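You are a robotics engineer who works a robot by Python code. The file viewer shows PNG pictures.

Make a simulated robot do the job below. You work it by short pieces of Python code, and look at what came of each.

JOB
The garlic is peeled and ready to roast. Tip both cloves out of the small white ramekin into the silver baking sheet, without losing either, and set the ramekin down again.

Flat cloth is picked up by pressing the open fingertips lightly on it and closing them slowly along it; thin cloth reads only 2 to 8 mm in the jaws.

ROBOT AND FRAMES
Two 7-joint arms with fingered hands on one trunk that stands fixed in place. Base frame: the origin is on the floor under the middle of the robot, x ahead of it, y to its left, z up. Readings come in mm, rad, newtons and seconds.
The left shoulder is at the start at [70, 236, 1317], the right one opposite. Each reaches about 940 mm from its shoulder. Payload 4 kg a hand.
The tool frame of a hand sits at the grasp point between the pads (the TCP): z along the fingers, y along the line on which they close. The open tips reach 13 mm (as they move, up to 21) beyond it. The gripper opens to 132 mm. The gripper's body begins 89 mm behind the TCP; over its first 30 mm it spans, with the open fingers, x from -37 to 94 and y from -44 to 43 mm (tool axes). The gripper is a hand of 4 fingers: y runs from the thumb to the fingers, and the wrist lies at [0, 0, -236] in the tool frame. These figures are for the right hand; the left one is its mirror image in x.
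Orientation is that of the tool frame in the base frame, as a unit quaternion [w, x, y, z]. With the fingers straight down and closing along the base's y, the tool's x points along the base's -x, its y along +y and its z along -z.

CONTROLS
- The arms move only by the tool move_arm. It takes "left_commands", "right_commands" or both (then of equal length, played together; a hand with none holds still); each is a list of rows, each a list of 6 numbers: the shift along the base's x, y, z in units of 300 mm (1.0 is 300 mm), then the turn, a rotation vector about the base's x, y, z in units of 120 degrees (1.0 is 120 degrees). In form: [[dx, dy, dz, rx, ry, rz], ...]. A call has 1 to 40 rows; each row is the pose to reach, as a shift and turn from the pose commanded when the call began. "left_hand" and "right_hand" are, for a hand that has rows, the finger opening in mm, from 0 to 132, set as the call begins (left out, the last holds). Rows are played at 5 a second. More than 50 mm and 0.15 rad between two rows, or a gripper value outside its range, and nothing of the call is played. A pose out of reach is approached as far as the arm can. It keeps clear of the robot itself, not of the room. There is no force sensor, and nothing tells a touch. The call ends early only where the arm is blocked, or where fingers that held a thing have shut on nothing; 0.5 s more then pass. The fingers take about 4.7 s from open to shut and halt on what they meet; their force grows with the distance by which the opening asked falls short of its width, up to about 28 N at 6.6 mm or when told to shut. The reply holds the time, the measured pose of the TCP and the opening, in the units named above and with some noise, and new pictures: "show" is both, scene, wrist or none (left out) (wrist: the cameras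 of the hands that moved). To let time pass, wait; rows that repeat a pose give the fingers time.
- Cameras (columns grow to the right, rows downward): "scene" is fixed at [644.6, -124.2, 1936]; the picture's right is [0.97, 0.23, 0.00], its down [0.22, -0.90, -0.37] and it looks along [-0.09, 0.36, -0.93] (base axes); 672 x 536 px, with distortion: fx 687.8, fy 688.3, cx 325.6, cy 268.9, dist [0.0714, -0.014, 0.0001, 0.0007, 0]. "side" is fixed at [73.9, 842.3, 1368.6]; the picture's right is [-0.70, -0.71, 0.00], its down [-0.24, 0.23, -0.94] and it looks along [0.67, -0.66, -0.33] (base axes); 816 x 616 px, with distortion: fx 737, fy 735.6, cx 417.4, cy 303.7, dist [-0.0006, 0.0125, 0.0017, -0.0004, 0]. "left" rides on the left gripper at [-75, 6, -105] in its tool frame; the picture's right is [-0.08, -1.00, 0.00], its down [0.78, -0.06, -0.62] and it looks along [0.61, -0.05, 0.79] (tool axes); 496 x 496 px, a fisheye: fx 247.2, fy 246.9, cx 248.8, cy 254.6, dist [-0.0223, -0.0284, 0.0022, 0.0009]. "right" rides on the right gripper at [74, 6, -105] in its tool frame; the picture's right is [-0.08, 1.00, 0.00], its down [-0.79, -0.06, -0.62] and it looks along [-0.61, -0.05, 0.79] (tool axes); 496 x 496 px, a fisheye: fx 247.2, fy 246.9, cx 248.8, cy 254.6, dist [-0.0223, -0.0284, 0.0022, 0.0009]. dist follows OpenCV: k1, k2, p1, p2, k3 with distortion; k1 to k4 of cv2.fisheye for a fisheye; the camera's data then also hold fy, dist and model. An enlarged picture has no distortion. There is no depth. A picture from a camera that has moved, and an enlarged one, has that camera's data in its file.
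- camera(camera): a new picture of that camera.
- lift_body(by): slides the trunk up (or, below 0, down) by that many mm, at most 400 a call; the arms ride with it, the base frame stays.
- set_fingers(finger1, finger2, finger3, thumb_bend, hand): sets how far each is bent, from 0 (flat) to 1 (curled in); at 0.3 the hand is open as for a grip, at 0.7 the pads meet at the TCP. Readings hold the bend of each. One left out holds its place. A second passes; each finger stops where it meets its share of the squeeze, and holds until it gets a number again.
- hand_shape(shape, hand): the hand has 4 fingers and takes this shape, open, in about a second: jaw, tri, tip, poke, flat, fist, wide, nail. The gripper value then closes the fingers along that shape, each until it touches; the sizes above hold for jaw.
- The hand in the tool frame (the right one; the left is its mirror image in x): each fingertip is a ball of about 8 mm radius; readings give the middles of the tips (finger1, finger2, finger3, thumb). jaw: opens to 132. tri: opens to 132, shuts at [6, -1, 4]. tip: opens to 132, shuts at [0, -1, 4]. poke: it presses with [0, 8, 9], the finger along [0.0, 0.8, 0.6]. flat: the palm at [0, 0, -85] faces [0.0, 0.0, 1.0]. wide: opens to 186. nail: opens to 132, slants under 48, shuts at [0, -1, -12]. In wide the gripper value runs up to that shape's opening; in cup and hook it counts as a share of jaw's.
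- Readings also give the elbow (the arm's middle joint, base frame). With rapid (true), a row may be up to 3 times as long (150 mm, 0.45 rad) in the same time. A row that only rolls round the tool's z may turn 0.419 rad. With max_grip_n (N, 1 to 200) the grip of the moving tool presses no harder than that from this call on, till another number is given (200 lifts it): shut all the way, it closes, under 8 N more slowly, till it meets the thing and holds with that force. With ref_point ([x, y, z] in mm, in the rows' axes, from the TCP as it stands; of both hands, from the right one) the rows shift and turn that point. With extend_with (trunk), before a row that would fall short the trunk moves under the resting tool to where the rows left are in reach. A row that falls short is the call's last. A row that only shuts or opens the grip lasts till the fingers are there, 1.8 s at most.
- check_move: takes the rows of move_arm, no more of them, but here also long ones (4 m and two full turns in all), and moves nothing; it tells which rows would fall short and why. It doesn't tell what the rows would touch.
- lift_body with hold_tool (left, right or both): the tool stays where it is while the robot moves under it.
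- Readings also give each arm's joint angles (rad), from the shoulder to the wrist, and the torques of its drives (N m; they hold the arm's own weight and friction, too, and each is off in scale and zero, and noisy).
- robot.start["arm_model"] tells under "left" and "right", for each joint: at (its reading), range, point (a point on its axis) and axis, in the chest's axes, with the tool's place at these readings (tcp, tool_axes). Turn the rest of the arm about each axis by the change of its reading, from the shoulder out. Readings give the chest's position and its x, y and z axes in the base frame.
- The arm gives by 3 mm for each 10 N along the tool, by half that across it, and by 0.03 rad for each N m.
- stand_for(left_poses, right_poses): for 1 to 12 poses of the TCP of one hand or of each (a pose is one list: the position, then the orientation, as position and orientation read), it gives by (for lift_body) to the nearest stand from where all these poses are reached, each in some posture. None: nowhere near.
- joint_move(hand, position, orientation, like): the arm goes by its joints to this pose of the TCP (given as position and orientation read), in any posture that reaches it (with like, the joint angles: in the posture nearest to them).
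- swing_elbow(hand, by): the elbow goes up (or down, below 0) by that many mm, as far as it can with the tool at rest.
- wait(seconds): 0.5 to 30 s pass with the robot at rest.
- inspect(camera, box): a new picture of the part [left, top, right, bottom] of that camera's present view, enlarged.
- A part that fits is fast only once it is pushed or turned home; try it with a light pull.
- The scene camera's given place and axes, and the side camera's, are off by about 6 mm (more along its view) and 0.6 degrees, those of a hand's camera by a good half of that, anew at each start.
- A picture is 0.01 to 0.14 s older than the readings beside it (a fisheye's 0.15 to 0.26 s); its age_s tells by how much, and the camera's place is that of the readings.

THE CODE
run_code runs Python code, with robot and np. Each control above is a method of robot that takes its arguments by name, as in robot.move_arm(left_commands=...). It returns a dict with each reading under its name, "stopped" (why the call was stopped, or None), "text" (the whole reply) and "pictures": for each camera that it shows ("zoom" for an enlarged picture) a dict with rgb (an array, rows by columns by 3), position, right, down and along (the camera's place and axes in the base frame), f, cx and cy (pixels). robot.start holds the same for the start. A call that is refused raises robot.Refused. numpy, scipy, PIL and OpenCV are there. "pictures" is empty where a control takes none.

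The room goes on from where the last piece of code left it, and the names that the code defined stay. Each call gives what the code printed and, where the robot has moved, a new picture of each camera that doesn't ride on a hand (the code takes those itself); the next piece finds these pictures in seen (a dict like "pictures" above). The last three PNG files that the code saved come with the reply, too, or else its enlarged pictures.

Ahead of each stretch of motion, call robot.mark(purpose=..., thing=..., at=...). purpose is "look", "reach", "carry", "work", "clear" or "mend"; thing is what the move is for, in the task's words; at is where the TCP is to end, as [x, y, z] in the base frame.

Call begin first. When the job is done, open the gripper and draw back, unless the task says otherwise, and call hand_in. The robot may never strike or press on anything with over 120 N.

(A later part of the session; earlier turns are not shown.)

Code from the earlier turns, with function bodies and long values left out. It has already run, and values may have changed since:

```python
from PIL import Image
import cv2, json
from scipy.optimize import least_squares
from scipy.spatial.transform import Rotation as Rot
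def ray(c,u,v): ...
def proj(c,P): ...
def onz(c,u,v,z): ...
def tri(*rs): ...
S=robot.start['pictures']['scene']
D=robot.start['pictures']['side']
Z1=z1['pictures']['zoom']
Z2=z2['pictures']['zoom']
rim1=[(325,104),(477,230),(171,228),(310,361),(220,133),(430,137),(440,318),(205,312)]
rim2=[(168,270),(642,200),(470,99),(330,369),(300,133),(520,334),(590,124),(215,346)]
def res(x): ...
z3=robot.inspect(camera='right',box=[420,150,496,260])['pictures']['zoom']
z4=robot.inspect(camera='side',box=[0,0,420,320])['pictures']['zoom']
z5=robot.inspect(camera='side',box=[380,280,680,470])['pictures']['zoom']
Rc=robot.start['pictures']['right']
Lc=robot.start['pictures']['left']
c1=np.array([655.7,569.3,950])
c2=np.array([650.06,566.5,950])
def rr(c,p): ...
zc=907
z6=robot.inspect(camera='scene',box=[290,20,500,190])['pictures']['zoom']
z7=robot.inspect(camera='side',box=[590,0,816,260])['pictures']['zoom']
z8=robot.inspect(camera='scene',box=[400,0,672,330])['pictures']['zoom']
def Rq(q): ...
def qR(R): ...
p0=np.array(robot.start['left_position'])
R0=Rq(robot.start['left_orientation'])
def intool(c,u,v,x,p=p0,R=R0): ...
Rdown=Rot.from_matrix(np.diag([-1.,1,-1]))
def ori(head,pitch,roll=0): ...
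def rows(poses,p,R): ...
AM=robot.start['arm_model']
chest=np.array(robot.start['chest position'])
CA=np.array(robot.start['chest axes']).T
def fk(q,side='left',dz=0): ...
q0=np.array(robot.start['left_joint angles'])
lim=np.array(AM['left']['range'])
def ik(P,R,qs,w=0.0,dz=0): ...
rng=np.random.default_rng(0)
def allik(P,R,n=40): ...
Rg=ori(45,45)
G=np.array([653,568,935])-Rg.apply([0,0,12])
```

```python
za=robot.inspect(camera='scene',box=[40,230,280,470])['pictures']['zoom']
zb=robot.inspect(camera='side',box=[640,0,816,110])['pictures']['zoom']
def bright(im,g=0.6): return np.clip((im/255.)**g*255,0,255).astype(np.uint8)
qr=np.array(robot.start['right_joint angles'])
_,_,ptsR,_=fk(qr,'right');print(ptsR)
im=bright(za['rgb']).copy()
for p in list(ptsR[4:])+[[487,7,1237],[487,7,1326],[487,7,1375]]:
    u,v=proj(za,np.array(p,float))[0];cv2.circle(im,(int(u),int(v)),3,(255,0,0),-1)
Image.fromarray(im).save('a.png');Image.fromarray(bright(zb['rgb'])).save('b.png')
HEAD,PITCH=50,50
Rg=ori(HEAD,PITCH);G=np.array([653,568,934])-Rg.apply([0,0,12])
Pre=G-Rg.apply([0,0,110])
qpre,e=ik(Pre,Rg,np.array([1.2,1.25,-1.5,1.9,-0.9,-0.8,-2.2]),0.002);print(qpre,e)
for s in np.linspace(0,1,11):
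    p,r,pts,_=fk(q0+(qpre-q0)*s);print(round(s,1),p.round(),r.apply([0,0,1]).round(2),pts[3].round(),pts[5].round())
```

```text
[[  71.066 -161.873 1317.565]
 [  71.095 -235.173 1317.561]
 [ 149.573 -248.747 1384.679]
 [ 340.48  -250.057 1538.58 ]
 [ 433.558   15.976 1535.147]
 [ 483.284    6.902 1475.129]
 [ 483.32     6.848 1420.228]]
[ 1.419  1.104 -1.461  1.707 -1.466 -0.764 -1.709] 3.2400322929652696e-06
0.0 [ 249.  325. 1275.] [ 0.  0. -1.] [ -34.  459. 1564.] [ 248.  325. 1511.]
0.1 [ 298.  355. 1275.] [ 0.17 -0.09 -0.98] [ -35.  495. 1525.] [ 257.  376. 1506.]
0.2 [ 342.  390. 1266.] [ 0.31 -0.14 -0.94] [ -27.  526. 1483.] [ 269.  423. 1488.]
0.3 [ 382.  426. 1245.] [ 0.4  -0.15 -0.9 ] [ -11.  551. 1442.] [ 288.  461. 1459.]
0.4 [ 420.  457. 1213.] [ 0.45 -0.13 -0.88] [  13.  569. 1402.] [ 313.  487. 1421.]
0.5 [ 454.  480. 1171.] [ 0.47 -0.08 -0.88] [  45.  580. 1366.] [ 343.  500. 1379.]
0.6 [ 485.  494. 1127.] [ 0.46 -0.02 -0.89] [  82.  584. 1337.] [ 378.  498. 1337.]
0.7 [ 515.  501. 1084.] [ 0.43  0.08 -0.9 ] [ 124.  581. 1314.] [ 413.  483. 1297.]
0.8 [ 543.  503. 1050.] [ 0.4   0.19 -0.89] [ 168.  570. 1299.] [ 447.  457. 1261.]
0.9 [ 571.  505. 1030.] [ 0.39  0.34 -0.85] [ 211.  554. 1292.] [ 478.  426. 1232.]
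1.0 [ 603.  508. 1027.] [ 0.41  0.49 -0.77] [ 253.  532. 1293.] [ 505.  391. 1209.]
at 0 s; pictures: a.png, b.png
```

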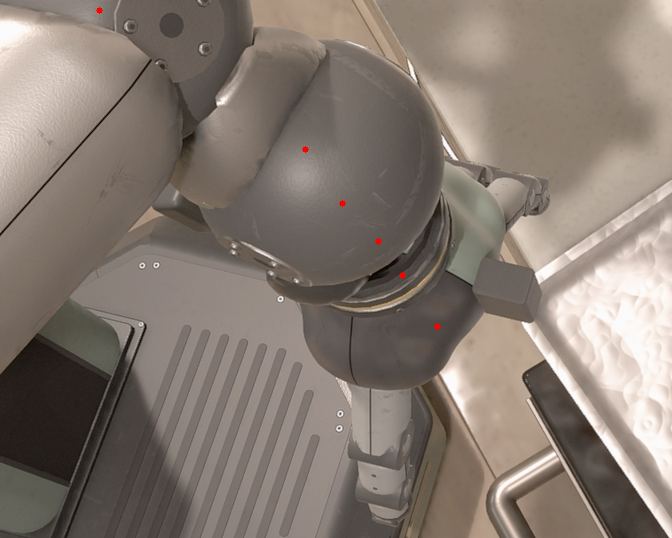

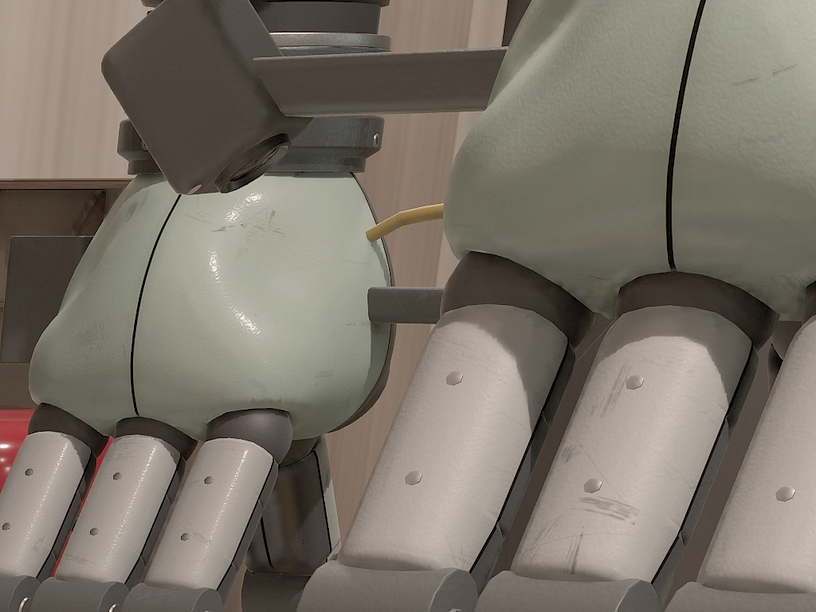

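```python
for HEAD in (35,40,45,50):
    Rg=ori(HEAD,50);G=np.array([653,568,934])-Rg.apply([0,0,12])
    Pre=G-Rg.apply([0,0,70])+[0,0,35]
    for name,P in(('pre',Pre),('G',G)):
        for j1 in (1.0,1.4,1.7):
            def f(x):
                p,r,_,_=fk(np.r_[j1,x]);return np.r_[(p-P)/100,(r*Rg.inv()).as_rotvec()*3]
            s=least_squares(f,[1.1,-j1-0.2,1.6,-1,-0.7,-2]);q=np.r_[j1,s.x]
            print(HEAD,name,q.round(2),round(s.cost,4),fk(q)[2][3].round())
# finger clearance from the pack's end seam
A=np.array([560.4,551.5]);B=np.array([600.6,629]);t=(B-A)/np.linalg.norm(B-A);nrm=np.array([t[1],-t[0]])
for HEAD in (35,40,45,50):
    Rg=ori(HEAD,50);G=np.array([653,568,934])-Rg.apply([0,0,12])
    o=[]
    for x in (23,0):
        for (y,z,r) in((61,10,9),(65,-17,10),(55,-52,12)):
            p=G+Rg.apply([x,y,z]);o.append((round((p[:2]-A)@nrm-r),round(p[2]-r)))
    print(HEAD,o)
```

```text
35 pre [ 1.    1.26 -0.96  1.73 -1.21 -0.73 -2.3 ] 0.0 [ 190.  559. 1262.]
35 pre [ 1.4   1.3  -1.46  1.75 -1.12 -0.65 -2.23] 0.0 [ 194.  562. 1300.]
35 pre [ 1.7   1.28 -1.83  1.76 -1.05 -0.59 -2.17] 0.0 [ 198.  561. 1326.]
35 G [ 1.    1.18 -1.19  1.49 -0.83 -0.68 -2.53] 0.0 [ 211.  546. 1241.]
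35 G [ 1.4   1.18 -1.74  1.5  -0.76 -0.58 -2.37] 0.0 [ 228.  546. 1285.]
35 G [ 1.7   1.12 -2.17  1.51 -0.69 -0.49 -2.23] 0.0 [ 245.  538. 1322.]
40 pre [ 1.    1.19 -0.92  1.7  -1.33 -0.8  -2.18] 0.0 [ 210.  549. 1251.]
40 pre [ 1.4   1.24 -1.45  1.72 -1.22 -0.69 -2.09] 0.0 [ 213.  554. 1297.]
40 pre [ 1.7   1.22 -1.83  1.73 -1.14 -0.62 -2.03] 0.0 [ 218.  552. 1328.]
40 G [ 1.    1.14 -1.16  1.46 -0.91 -0.74 -2.44] 0.0 [ 222.  539. 1235.]
40 G [ 1.4   1.14 -1.72  1.47 -0.84 -0.62 -2.26] 0.0 [ 240.  539. 1283.]
40 G [ 1.7   1.08 -2.17  1.49 -0.76 -0.52 -2.1 ] 0.0 [ 259.  529. 1324.]
45 pre [ 1.    1.11 -0.87  1.65 -1.45 -0.88 -2.06] 0.0 [ 230.  536. 1239.]
45 pre [ 1.4   1.17 -1.43  1.68 -1.31 -0.73 -1.96] 0.0 [ 233.  544. 1294.]
45 pre [ 1.7   1.16 -1.84  1.69 -1.22 -0.64 -1.89] 0.0 [ 238.  542. 1331.]
45 G [ 1.    1.09 -1.12  1.43 -0.98 -0.81 -2.35] 0.0 [ 234.  531. 1229.]
45 G [ 1.4   1.1  -1.71  1.44 -0.92 -0.66 -2.14] 0.0 [ 254.  531. 1282.]
45 G [ 1.7   1.02 -2.18  1.46 -0.83 -0.53 -1.97] 0.0 [ 275.  519. 1326.]
50 pre [ 1.    1.02 -0.82  1.58 -1.58 -0.96 -1.94] 0.0 [ 251.  520. 1227.]
50 pre [ 1.4   1.1  -1.42  1.62 -1.41 -0.76 -1.83] 0.0 [ 253.  532. 1291.]
50 pre [ 1.7   1.09 -1.84  1.64 -1.3  -0.64 -1.75] 0.0 [ 259.  529. 1334.]
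50 G [ 1.    1.04 -1.09  1.38 -1.06 -0.87 -2.25] 0.0 [ 247.  521. 1222.]
50 G [ 1.4   1.05 -1.7   1.4  -1.   -0.68 -2.03] 0.0 [ 268.  521. 1279.]
50 G [ 1.7   0.97 -2.19  1.42 -0.9  -0.53 -1.84] 0.0 [ 290.  507. 1328.]
35 [(3, 912), (-10, 931), (-13, 956), (11, 927), (-2, 946), (-5, 971)]
40 [(2, 912), (-9, 931), (-11, 956), (9, 927), (-3, 946), (-4, 971)]
45 [(2, 912), (-8, 931), (-8, 956), (7, 927), (-3, 946), (-2, 971)]
50 [(2, 912), (-7, 931), (-4, 956), (6, 927), (-3, 946), (0, 971)]
at 0 s; pictures: none, as the robot has not moved
```

```python
HEAD,PITCH=45,50
Rg=ori(HEAD,PITCH);G=np.array([653,568,934])-Rg.apply([0,0,12])
Pre=G-Rg.apply([0,0,55])+[0,0,35]
robot.mark(purpose='reach',thing='small white ramekin',at=G.round(1).tolist())
r=robot.joint_move(hand='left',position=Pre.tolist(),orientation=qR(Rg),like=[1.5,1.16,-1.6,1.64,-1.22,-0.7,-1.97])
print(r['text'],Pre,qR(Rg))
c=robot.camera(camera='left');L1=c['pictures']['left']
print({a:b for a,b in L1.items() if a!='rgb'})
Image.fromarray(L1['rgb']).resize((992,992),Image.BICUBIC).save('a.png')
```

```text
t: 4.2
left_position: [621.9, 537.6, 1021.7]
left_orientation: [0.316, -0.359, 0.868, 0.131]
left_finger_gap: 131.9
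left_shape: jaw
left_bend: [0.3, 0.3, 0.3, 0.3]
left_fingertips: [[-23.0, 74.5, 4.2], [-0.3, 73.6, 5.1], [23.9, 74.2, 5.1], [0.0, -75.7, 4.7]]
left_joint angles: [1.466, 1.171, -1.546, 1.656, -1.246, -0.707, -1.974]
left_joint torques: [16.44, 1.68, 8.98, 0.43, 0.4, -0.67, 0.06]
left_elbow: [234.9, 542.6, 1301.3]
right_position: [487.0, 7.2, 1237.3]
right_orientation: [-0.001, 0.0, 1.0, 0.0]
right_finger_gap: 131.9
right_shape: jaw
right_bend: [0.3, 0.3, 0.3, 0.3]
right_fingertips: [[22.4, 74.2, 6.1], [0.0, 73.6, 5.4], [-22.7, 74.1, 5.1], [0.0, -75.0, 4.3]]
right_joint angles: [2.281, 0.134, -1.796, 1.573, -1.457, 0.7, 1.396]
right_joint torques: [18.97, 5.61, 8.48, -5.08, 0.23, 0.21, 0.33]
right_elbow: [337.8, -252.3, 1540.5]
trunk travel left (down, up): [-796.0, 144.0]
chest position: [5.3, 3.5, 1318.0]
chest axes: [[1.0, 0.0, -0.0036], [0.0, 1.0, -0.0017], [0.0036, 0.0017, 1.0]] [ 622.547  537.547 1020.325] [0.3159854101251621, -0.3596047974904982, 0.8681627791959909, 0.13088544238586686]
{'position': array([ 610.4,  534.4, 1148.5]), 'right': array([ 0.746, -0.664,  0.049]), 'down': array([-0.663, -0.748, -0.03 ]), 'along': array([ 0.057, -0.01 , -0.998]), 'f': 247.2, 'cx': 248.8, 'cy': 254.6, 'fy': 246.9, 'dist': array([-0.022, -0.028,  0.002,  0.001]), 'model': 'fisheye', 'age_s': 0.234}
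at 4 s; pictures: scene, side, a.png
```

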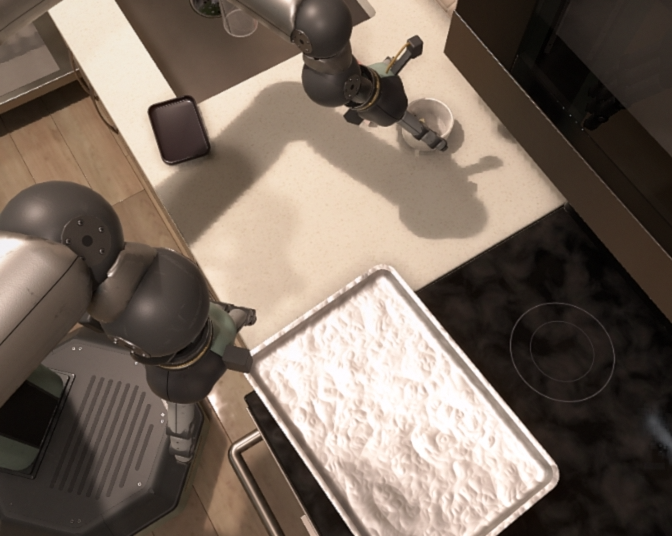

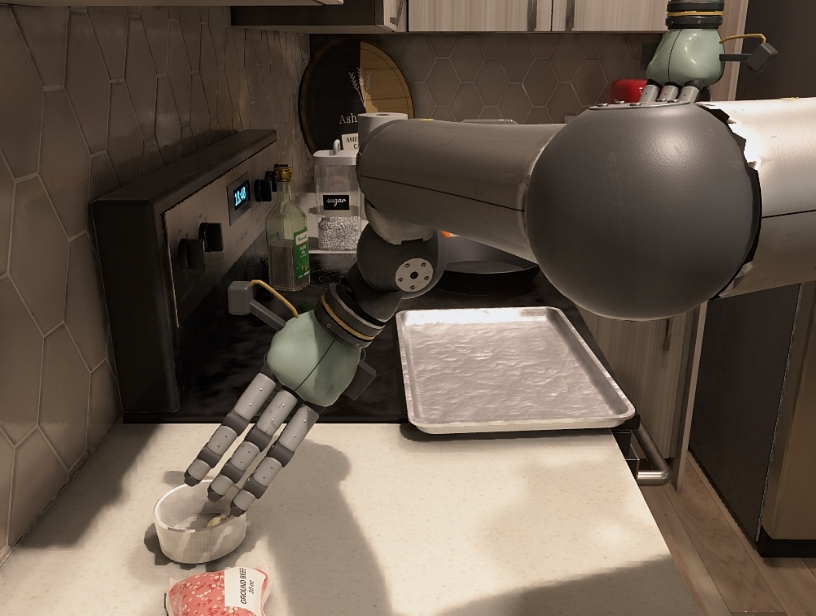

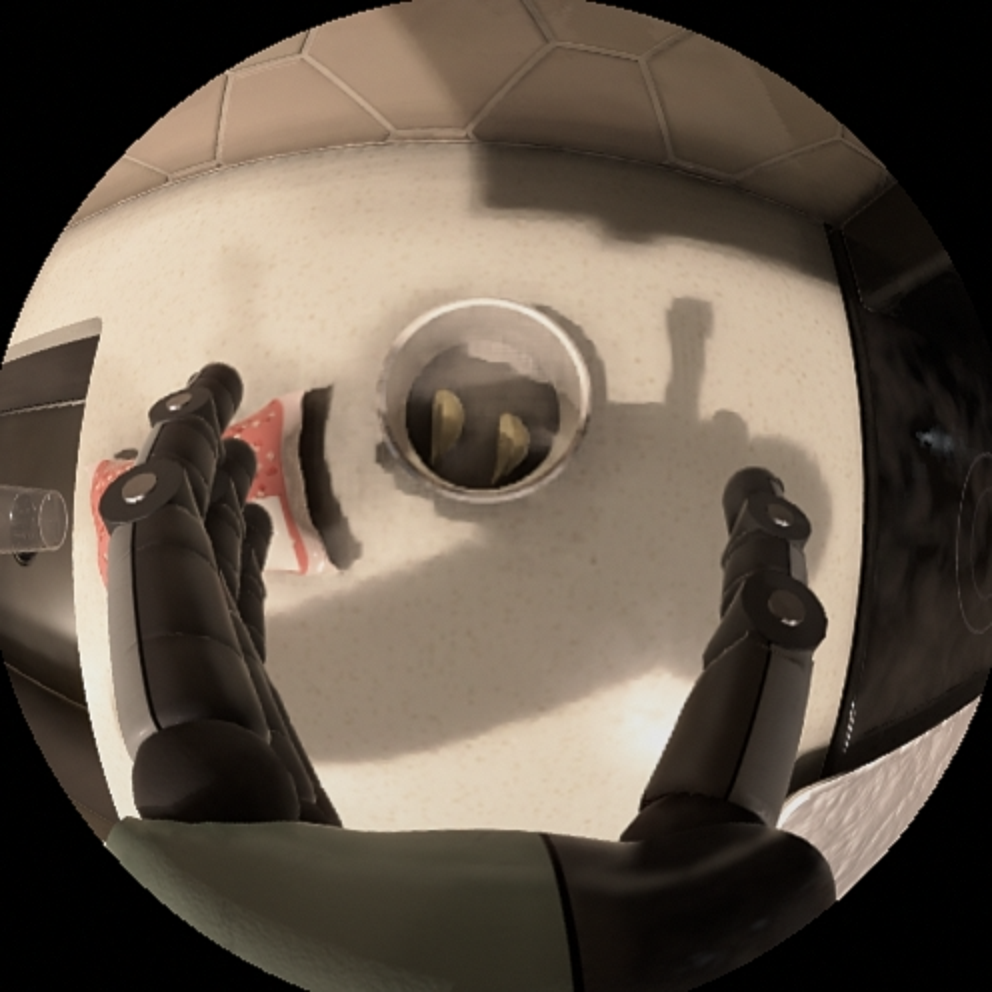

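```python
zl=robot.inspect(camera='left',box=[130,125,330,305])['pictures']['zoom']
zd=robot.inspect(camera='side',box=[130,440,310,590])['pictures']['zoom']
zs=robot.inspect(camera='scene',box=[370,70,480,170])['pictures']['zoom']
pc=np.array(r['left_position']);Rc_=Rq(r['left_orientation'])
tips=pc+Rc_.apply(np.array(r['left_fingertips']))
def circ(cen,rad,n=48): a=np.linspace(0,2*np.pi,n,endpoint=False);return np.array(cen)+np.c_[rad*np.cos(a),rad*np.sin(a),0*a]
def draw(c,name,pts=(),balls=()):
    im=bright(c['rgb'],0.8).copy()
    for p in pts:
        u,v=proj(c,p)[0];cv2.circle(im,(int(round(u)),int(round(v))),1,(255,0,0),-1)
    for p in balls:
        u,v=proj(c,p)[0];rad=8*c['f']/((p-c['position'])@c['along']);cv2.circle(im,(int(round(u)),int(round(v))),int(rad),(0,255,0),1)
    Image.fromarray(im).save(name)
for c,n in((zl,'a.png'),(zd,'b.png'),(zs,'c.png')): draw(c,n,np.r_[circ([653,568,951],43.2),circ([653,568,911],39)],tips)
```

```text
at 4 s; pictures: a.png, b.png, c.png
```

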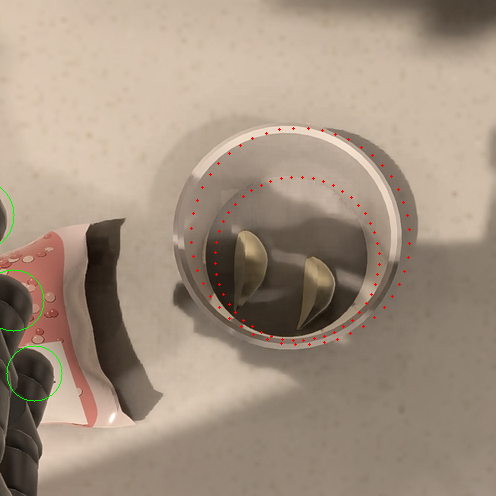

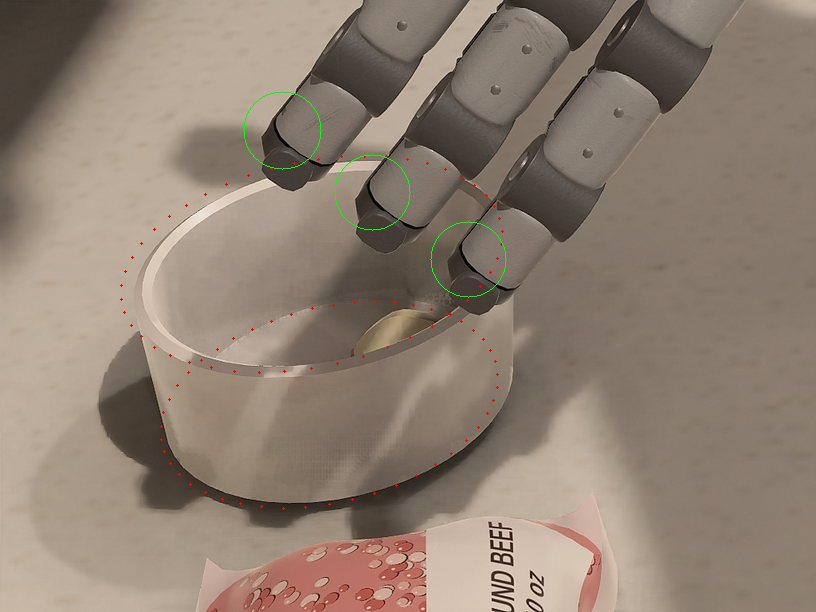

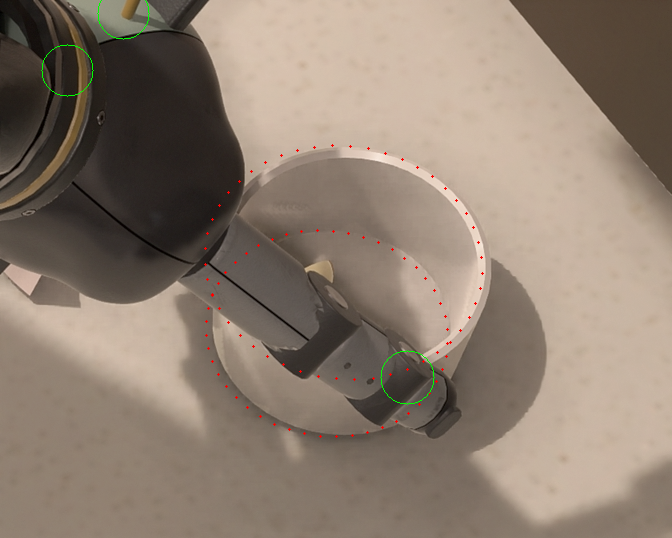

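```python
zf=robot.inspect(camera='left',box=[60,165,175,290])['pictures']['zoom']
zt=robot.inspect(camera='left',box=[335,210,420,295])['pictures']['zoom']
zs2=robot.inspect(camera='scene',box=[390,20,470,165])['pictures']['zoom']
draw(zf,'a.png',[],tips);draw(zt,'b.png',[],tips[3:]);draw(zs2,'c.png',[L1['position']],tips[3:])
```

```text
at 4 s; pictures: a.png, b.png, c.png
```

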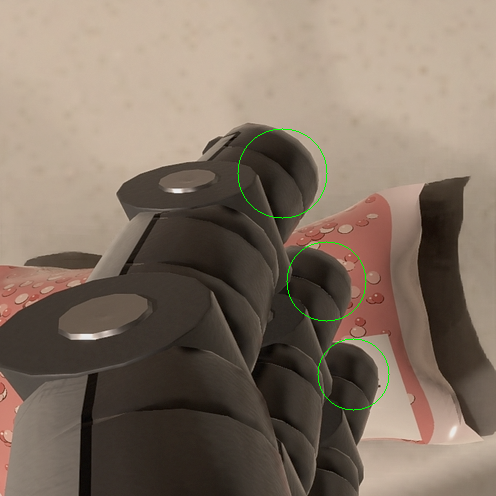

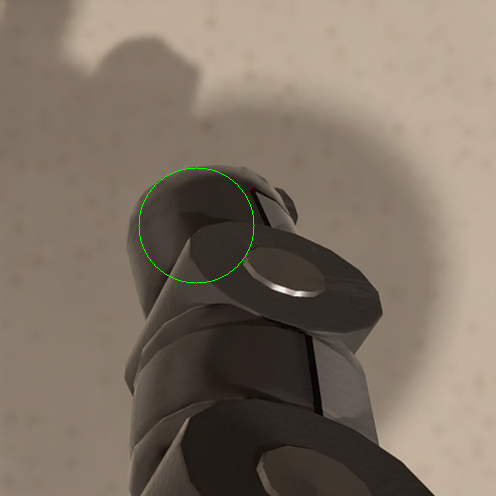

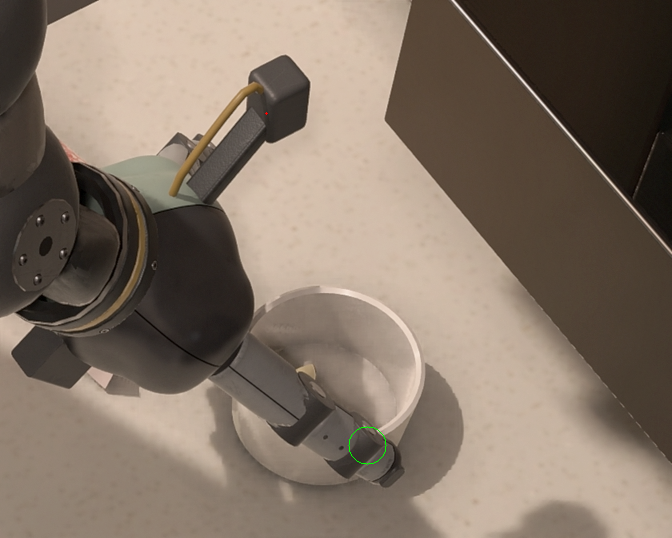

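```python
def shifted(c,P,du,dv):
    c=dict(c);d=(P-c['position'])@c['along']
    c['position']=c['position']-(du*c['right']+dv*c['down'])*d/c['f'];return c
off_d=shifted(zd,tips[1],17,17)['position']-zd['position']
off_s=shifted(zs,tips[3],18,23)['position']-zs['position']
off_l=zl['right']*1.8
def mv(c,o): c=dict(c);c['position']=c['position']+o;return c
riml=[(289,124),(402,236),(174,237),(288,349),(208,157),(368,156),(368,317),(207,316)]
def res(x):
    o=[]
    for c,pts,w in((mv(Z1,off_s),rim1,.5),(mv(Z2,off_d),rim2,.7),(mv(zl,off_l),riml,1.5)):
        for u,v in pts:
            p=onz(c,u,v,x[2]);o.append(w*(np.hypot(*(p[:2]-x[:2]))-x[3]))
    return o
s=least_squares(res,[650,570,955,43]);print(s.x,s.fun.round(1))
for c,pts in((mv(Z1,off_s),rim1),(mv(Z2,off_d),rim2),(mv(zl,off_l),riml)):
    for z in (950,955,960):
        P=np.array([onz(c,u,v,z) for u,v in pts])
        s2=least_squares(lambda x:np.hypot(*(P[:,:2]-x[:2]).T)-x[2],[*P[:,:2].mean(0),45]);print(z,s2.x)
print('pack',tri(ray(mv(zl,off_l),135,425),ray(mv(Z2,off_d),742,513)),tri(ray(mv(zl,off_l),89,224),ray(mv(Z2,off_d),258,597)))
# counter: sink corner, shadow of the camera
print('sink corner',tri(ray(mv(L1,off_l),101/2,319/2),ray(mv(S,off_s),751/2,29/2)))
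print('stove/wall',tri(ray(mv(L1,off_l),826/2,224/2),ray(mv(D,off_d),124,422)))
print('shadow',tri(ray(mv(zl,off_l),125,218),ray(mv(Z1,off_s),202,111)))
```

```text
[649.62  569.274 956.06   43.587] [ 0.6 -0.2 -0.4 -1.3  0.4  1.3 -1.4 -0.6 -0.2 -1.  -0.8 -0.4 -0.4 -0.
 -0.9  0.4 -0.3  0.8  0.   0.4 -1.   0.8  0.5  0.7]
950 [649.316 575.8    43.384]
955 [649.26  572.283  43.165]
960 [649.203 568.766  42.945]
950 [657.864 565.965  43.603]
955 [650.982 569.26   43.087]
960 [644.1   572.555  42.57 ]
950 [650.88  569.987  45.137]
955 [649.895 569.061  44.001]
960 [648.909 568.135  42.864]
pack (array([555.025, 557.486, 938.862]), [2.7, 2.7]) (array([594.339, 629.941, 939.35 ]), [0.5, 0.5])
sink corner (array([514.302, 792.479, 926.089]), [0.4, 0.4])
stove/wall (array([933.529, 525.727, 922.198]), [5.3, 5.3])
shadow (array([606.704, 631.019, 917.77 ]), [0.5, 0.5])
at 4 s; pictures: none, as the robot has not moved
```

```python
def rect(c,cen,half,z,res=0.5):
    n=int(2*half/res);g=(np.arange(n)-n/2)*res
    X,Y=np.meshgrid(cen[0]+g,cen[1]+g)
    uv=proj(c,np.c_[X.ravel(),Y.ravel(),np.full(X.size,z)]).reshape(n,n,2).astype(np.float32)
    return cv2.remap(c['rgb'],uv[...,0],uv[...,1],cv2.INTER_LINEAR)
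def hp(im):
    g=im.astype(np.float32).mean(2);h=cv2.GaussianBlur(g,(0,0),1.5)-cv2.GaussianBlur(g,(0,0),6);return np.clip(h,-3,3)
def zoomat(cam,c,cen,half,z):
    P=np.array([[cen[0]+a*half,cen[1]+b*half,z] for a in(-1,1) for b in(-1,1)],float);uv=proj(c,P)
    h,w=c['rgb'].shape[:2]
    box=[max(0,int(uv[:,0].min())),max(0,int(uv[:,1].min())),min(w,int(uv[:,0].max())+1),min(h,int(uv[:,1].max())+1)]
    return robot.inspect(camera=cam,box=box)['pictures']['zoom']
for cen in ([600,490],[700,640]):
    a=mv(zoomat('left',L1,cen,55,915),off_l);b=mv(zoomat('side',D,cen,55,915),off_d)
    for z in (910,915,920):
        A_=rect(a,cen,35,z);B_=rect(b,cen,55,z)
        m=cv2.matchTemplate(hp(B_),hp(A_),cv2.TM_CCOEFF_NORMED);_,mx,_,loc=cv2.minMaxLoc(m)
        print(cen,z,round(mx,2),(np.array(loc)-40)*0.5)
```

```text
[600, 490] 910 0.7 [ 8.5 -1.5]
[600, 490] 915 0.77 [2.5 1.5]
[600, 490] 920 0.83 [-3.5  4.5]
[700, 640] 910 0.42 [ 5.5 -7. ]
[700, 640] 915 0.47 [ 0.5 -2.5]
[700, 640] 920 0.54 [-4.5  2.5]
at 4 s; pictures: 026_zoom.png, 027_zoom.png, 028_zoom.png
```

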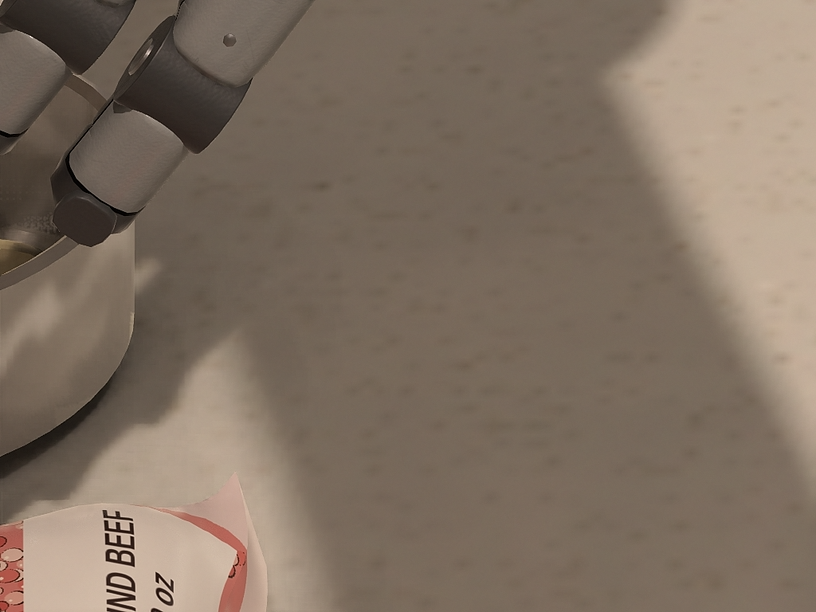

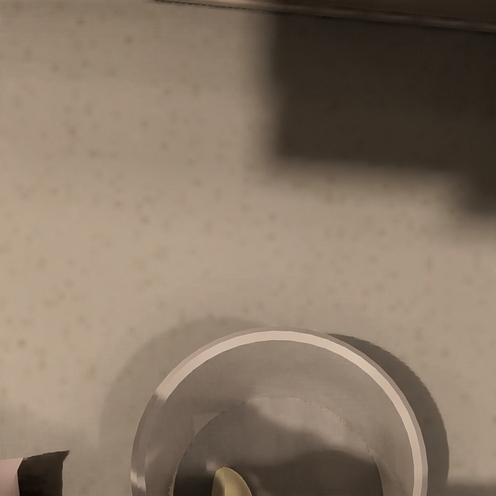

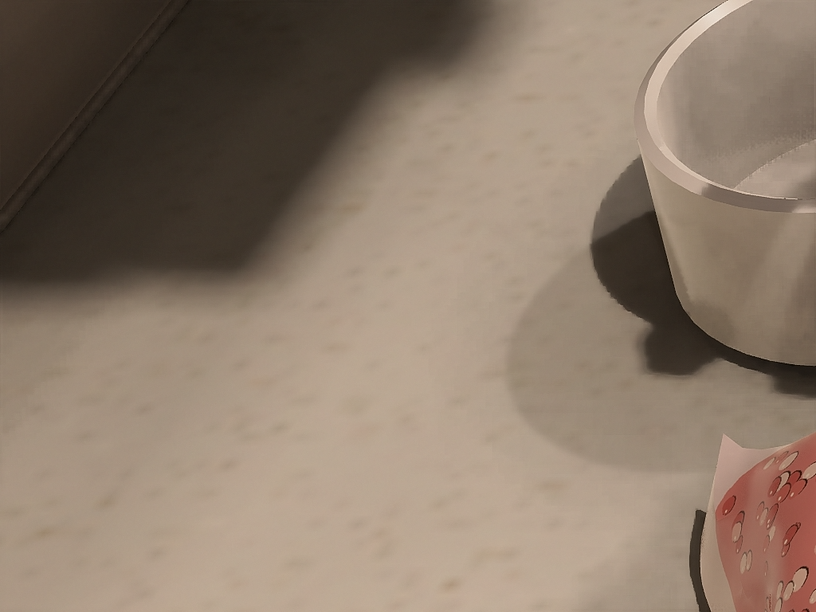

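```python
cmdP,cmdR=Pre.copy(),ori(45,50)
def go(poses,**kw):
    global cmdP,cmdR
    r=robot.move_arm(left_commands=rows(poses,cmdP,cmdR),**kw)
    if r['stopped']: cmdP,cmdR=np.array(r['left_position']),Rq(r['left_orientation'])
    else: cmdP,cmdR=np.array(poses[-1][0],float),poses[-1][1]
    print('stopped:',r['stopped']);print('\n'.join(l for l in r['text'].split('\n') if not l.startswith('right')))
    print('err',np.array(r['left_position'])-poses[-1][0],(Rq(r['left_orientation'])*poses[-1][1].inv()).as_rotvec())
    return r
sm=lambda s:(lambda t:t*t*(3-2*t))(np.clip(s,0,1))
HEAD,PITCH=49,54
CEN=np.array([649.7,569.2,940.0])
Rg=ori(HEAD,PITCH);G=CEN-Rg.apply([0,-1,11.5])
poses=[]
for s in np.linspace(0,1,11)[1:]:
    a=sm(s);b=1-(1-a)**1.5
    poses.append((np.r_[Pre[:2]+(G-Pre)[:2]*b,Pre[2]+(G-Pre)[2]*a],ori(45+(HEAD-45)*b,50+(PITCH-50)*b)))
print(robot.check_move(left_commands=rows(poses,cmdP,cmdR))['text'])
robot.mark(purpose='reach',thing='small white ramekin',at=G.round(1).tolist())
r=go(poses,left_hand=101,show='wrist')
L2=r['pictures']['left'];Image.fromarray(L2['rgb']).resize((992,992),Image.BICUBIC).save('a.png')
zd2=robot.inspect(camera='side',box=[120,440,320,600])['pictures']['zoom'];Image.fromarray(bright(zd2['rgb'],.8)).save('b.png')
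zs3=robot.inspect(camera='scene',box=[370,80,490,180])['pictures']['zoom'];Image.fromarray(bright(zs3['rgb'],.8)).save('c.png')
```

```text
every row is in reach
left fingertips at the last pose, as now bent (base frame): [[603.0, 630.0, 959.0], [591.0, 616.0, 945.0], [578.0, 601.0, 932.0], [703.0, 517.0, 946.0]]
stopped: None
t: 6.5
left_position: [644.2, 564.9, 948.2]
left_orientation: [0.282, -0.394, 0.865, 0.128]
left_finger_gap: 100.3
left_shape: jaw
left_bend: [0.4, 0.4, 0.4, 0.4]
left_fingertips: [[-22.9, 58.2, 5.3], [0.3, 58.0, 5.0], [23.7, 58.2, 4.7], [0.2, -59.1, 3.9]]
left_joint angles: [1.361, 1.075, -1.581, 1.391, -1.061, -0.635, -2.086]
left_joint torques: [17.79, 2.58, 8.25, 0.28, 0.66, -0.56, 0.01]
left_elbow: [259.4, 525.4, 1277.5]
left joints allow a turn about the tool's z of: [1.047, -6.283]
trunk travel left (down, up): [-796.0, 144.0]
chest position: [5.4, 3.6, 1318.0]
chest axes: [[1.0, 0.0, -0.0036], [0.0, 1.0, -0.0018], [0.0036, 0.0018, 1.0]]
err [-0.311  0.145 -1.104] [ 0.001 -0.002 -0.001]
at 7 s; pictures: scene, side, a.png, b.png, c.png
```

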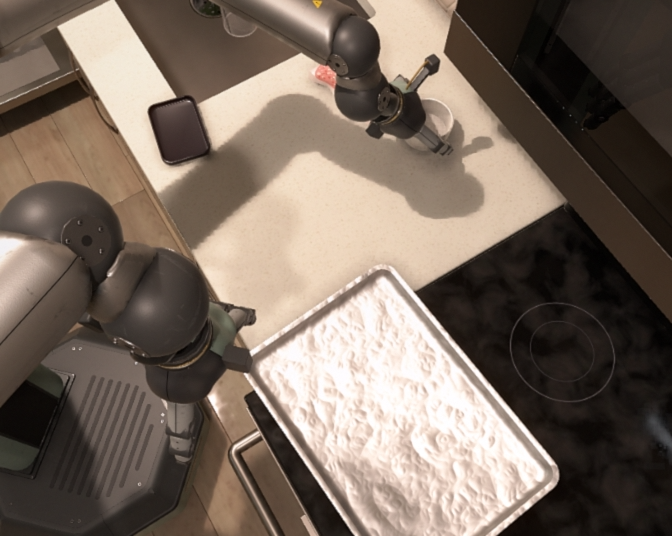

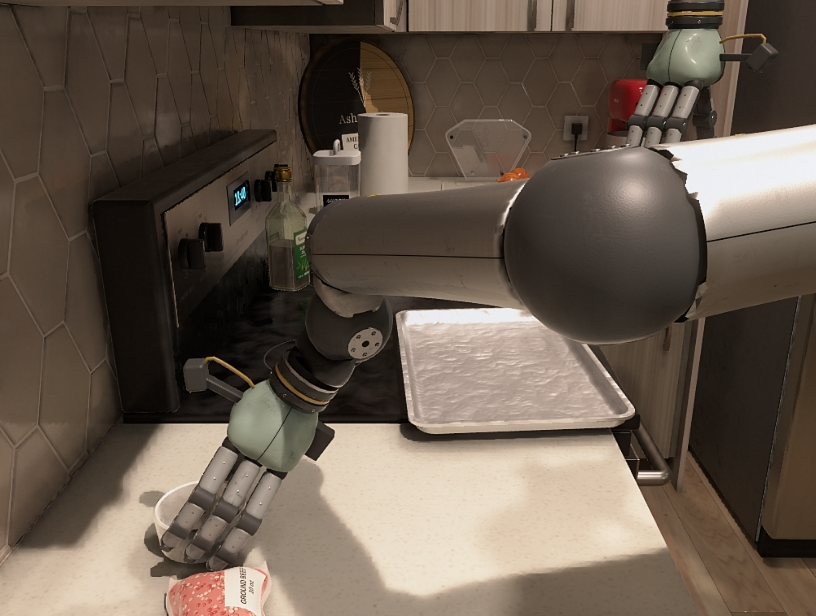

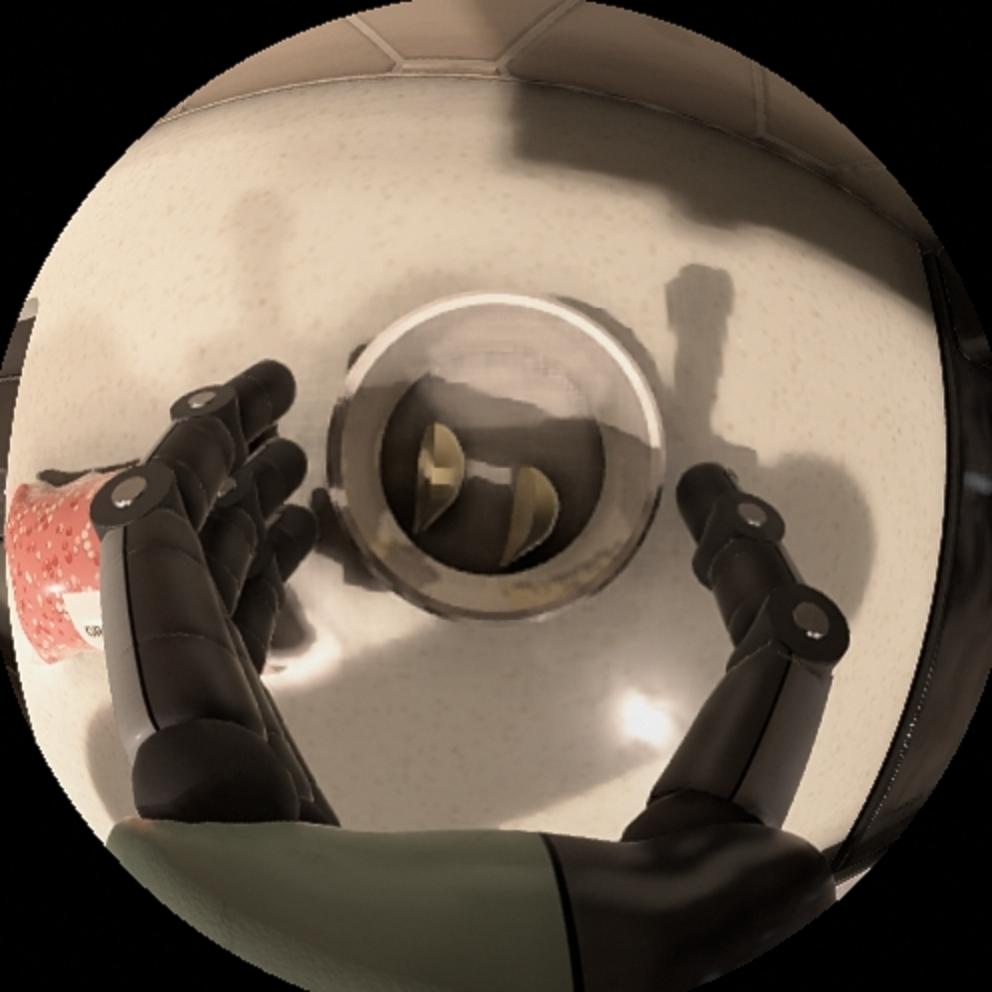

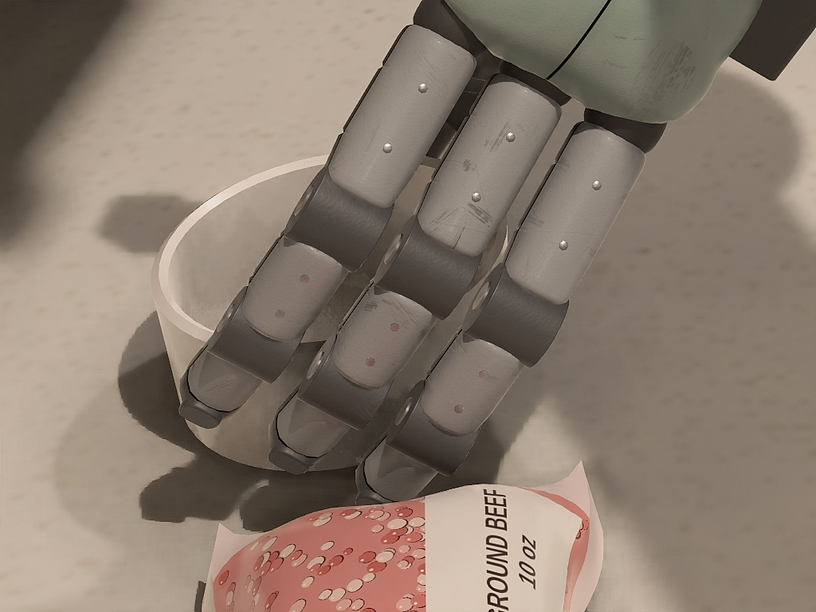

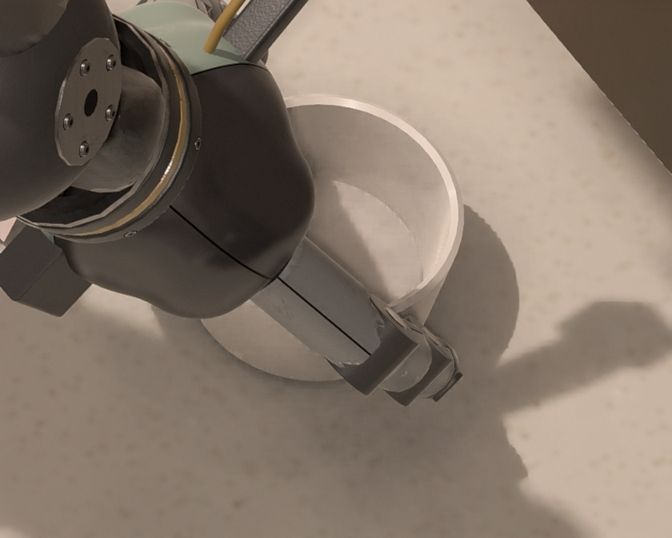

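```python
print('pack',onz(Z2,742,513,935),onz(zd2,581,461,935),onz(Z2,258,597,935),onz(zd2,219,524,935))
zl2=robot.inspect(camera='left',box=[110,110,385,345])['pictures']['zoom']
pc=np.array(r['left_position']);Rc_=Rq(r['left_orientation'])
tips=pc+Rc_.apply(np.array(r['left_fingertips']));print(tips)
draw(mv(zl2,zl2['right']*1.8),'a.png',np.r_[circ([649.7,569.2,956],43.5),[[649.7,569.2,920]]],tips)
draw(mv(zd2,off_d),'b.png',np.r_[circ([649.7,569.2,956],43.5),circ([649.7,569.2,916],39)],tips)
```

```text
pack [553.54  557.849 935.   ] [553.719 557.992 935.   ] [592.785 628.051 935.   ] [592.822 628.069 935.   ]
[[614.494 619.428 957.362]
 [602.228 605.016 943.938]
 [589.555 590.745 930.395]
 [690.183 527.708 944.977]]
at 7 s; pictures: a.png, b.png
```

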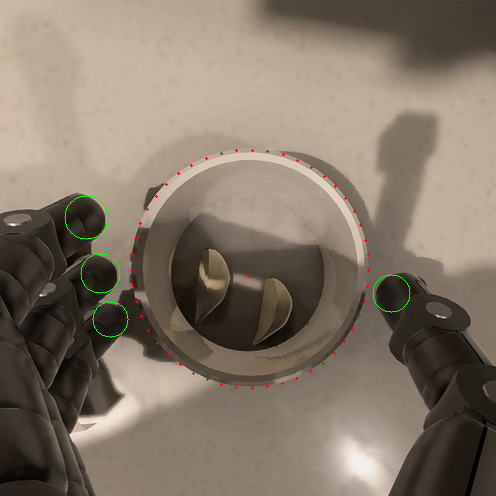

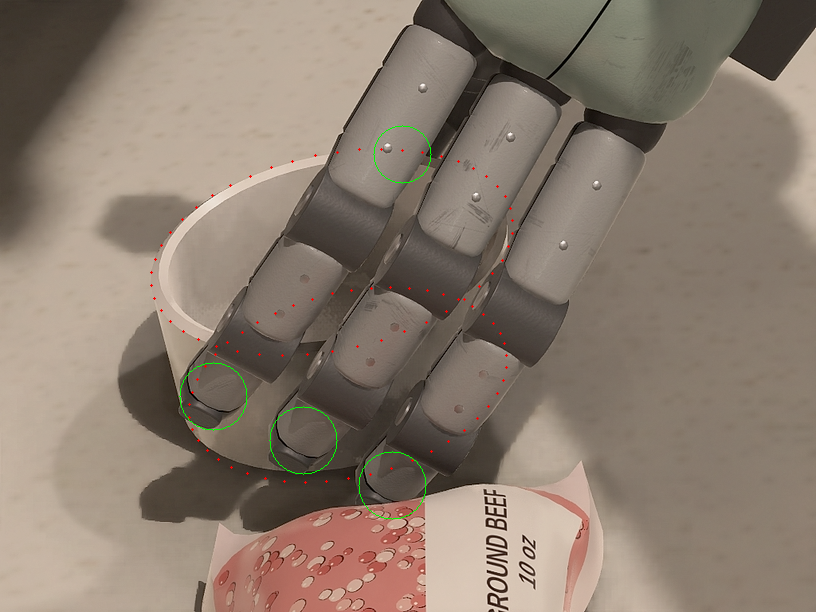

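```python
eh=np.array([np.cos(np.radians(HEAD)),np.sin(np.radians(HEAD)),0]);el=np.array([-eh[1],eh[0],0])
G2=G+4.5*eh-1.0*el+[0,0,-3.8]
robot.mark(purpose='reach',thing='small white ramekin',at=G2.round(1).tolist())
r=go([(G2,Rg)]*5,left_hand=0,max_grip_n=22,show='wrist')
L3=r['pictures']['left'];Image.fromarray(L3['rgb']).resize((992,992),Image.BICUBIC).save('a.png')
zd2=robot.inspect(camera='side',box=[120,440,320,600])['pictures']['zoom'];Image.fromarray(bright(zd2['rgb'],.8)).save('b.png')
```

```text
stopped: None
t: 8.0
left_position: [649.2, 565.7, 945.3]
left_orientation: [0.28, -0.393, 0.866, 0.127]
left_finger_gap: 77.1
left_shape: jaw
left_bend: [0.48, 0.45, 0.5, 0.46]
left_fingertips: [[-23.6, 44.8, 4.6], [-0.6, 48.7, 5.3], [23.2, 41.3, 5.5], [-0.1, -52.0, 2.8]]
left_joint angles: [1.358, 1.059, -1.581, 1.356, -1.054, -0.623, -2.101]
left_joint torques: [18.78, 2.92, 8.4, 0.55, 0.66, -0.44, -0.01]
left_elbow: [263.6, 528.5, 1275.7]
left joints allow a turn about the tool's z of: [1.047, -6.283]
trunk travel left (down, up): [-796.0, 144.0]
chest position: [5.4, 3.7, 1318.0]
chest axes: [[1.0, 0.0, -0.0037], [0.0, 1.0, -0.0019], [0.0037, 0.0019, 1.0]]
err [ 0.982 -1.795 -0.204] [-0.002  0.002 -0.003]
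at 8 s; pictures: scene, side, a.png, b.png
```

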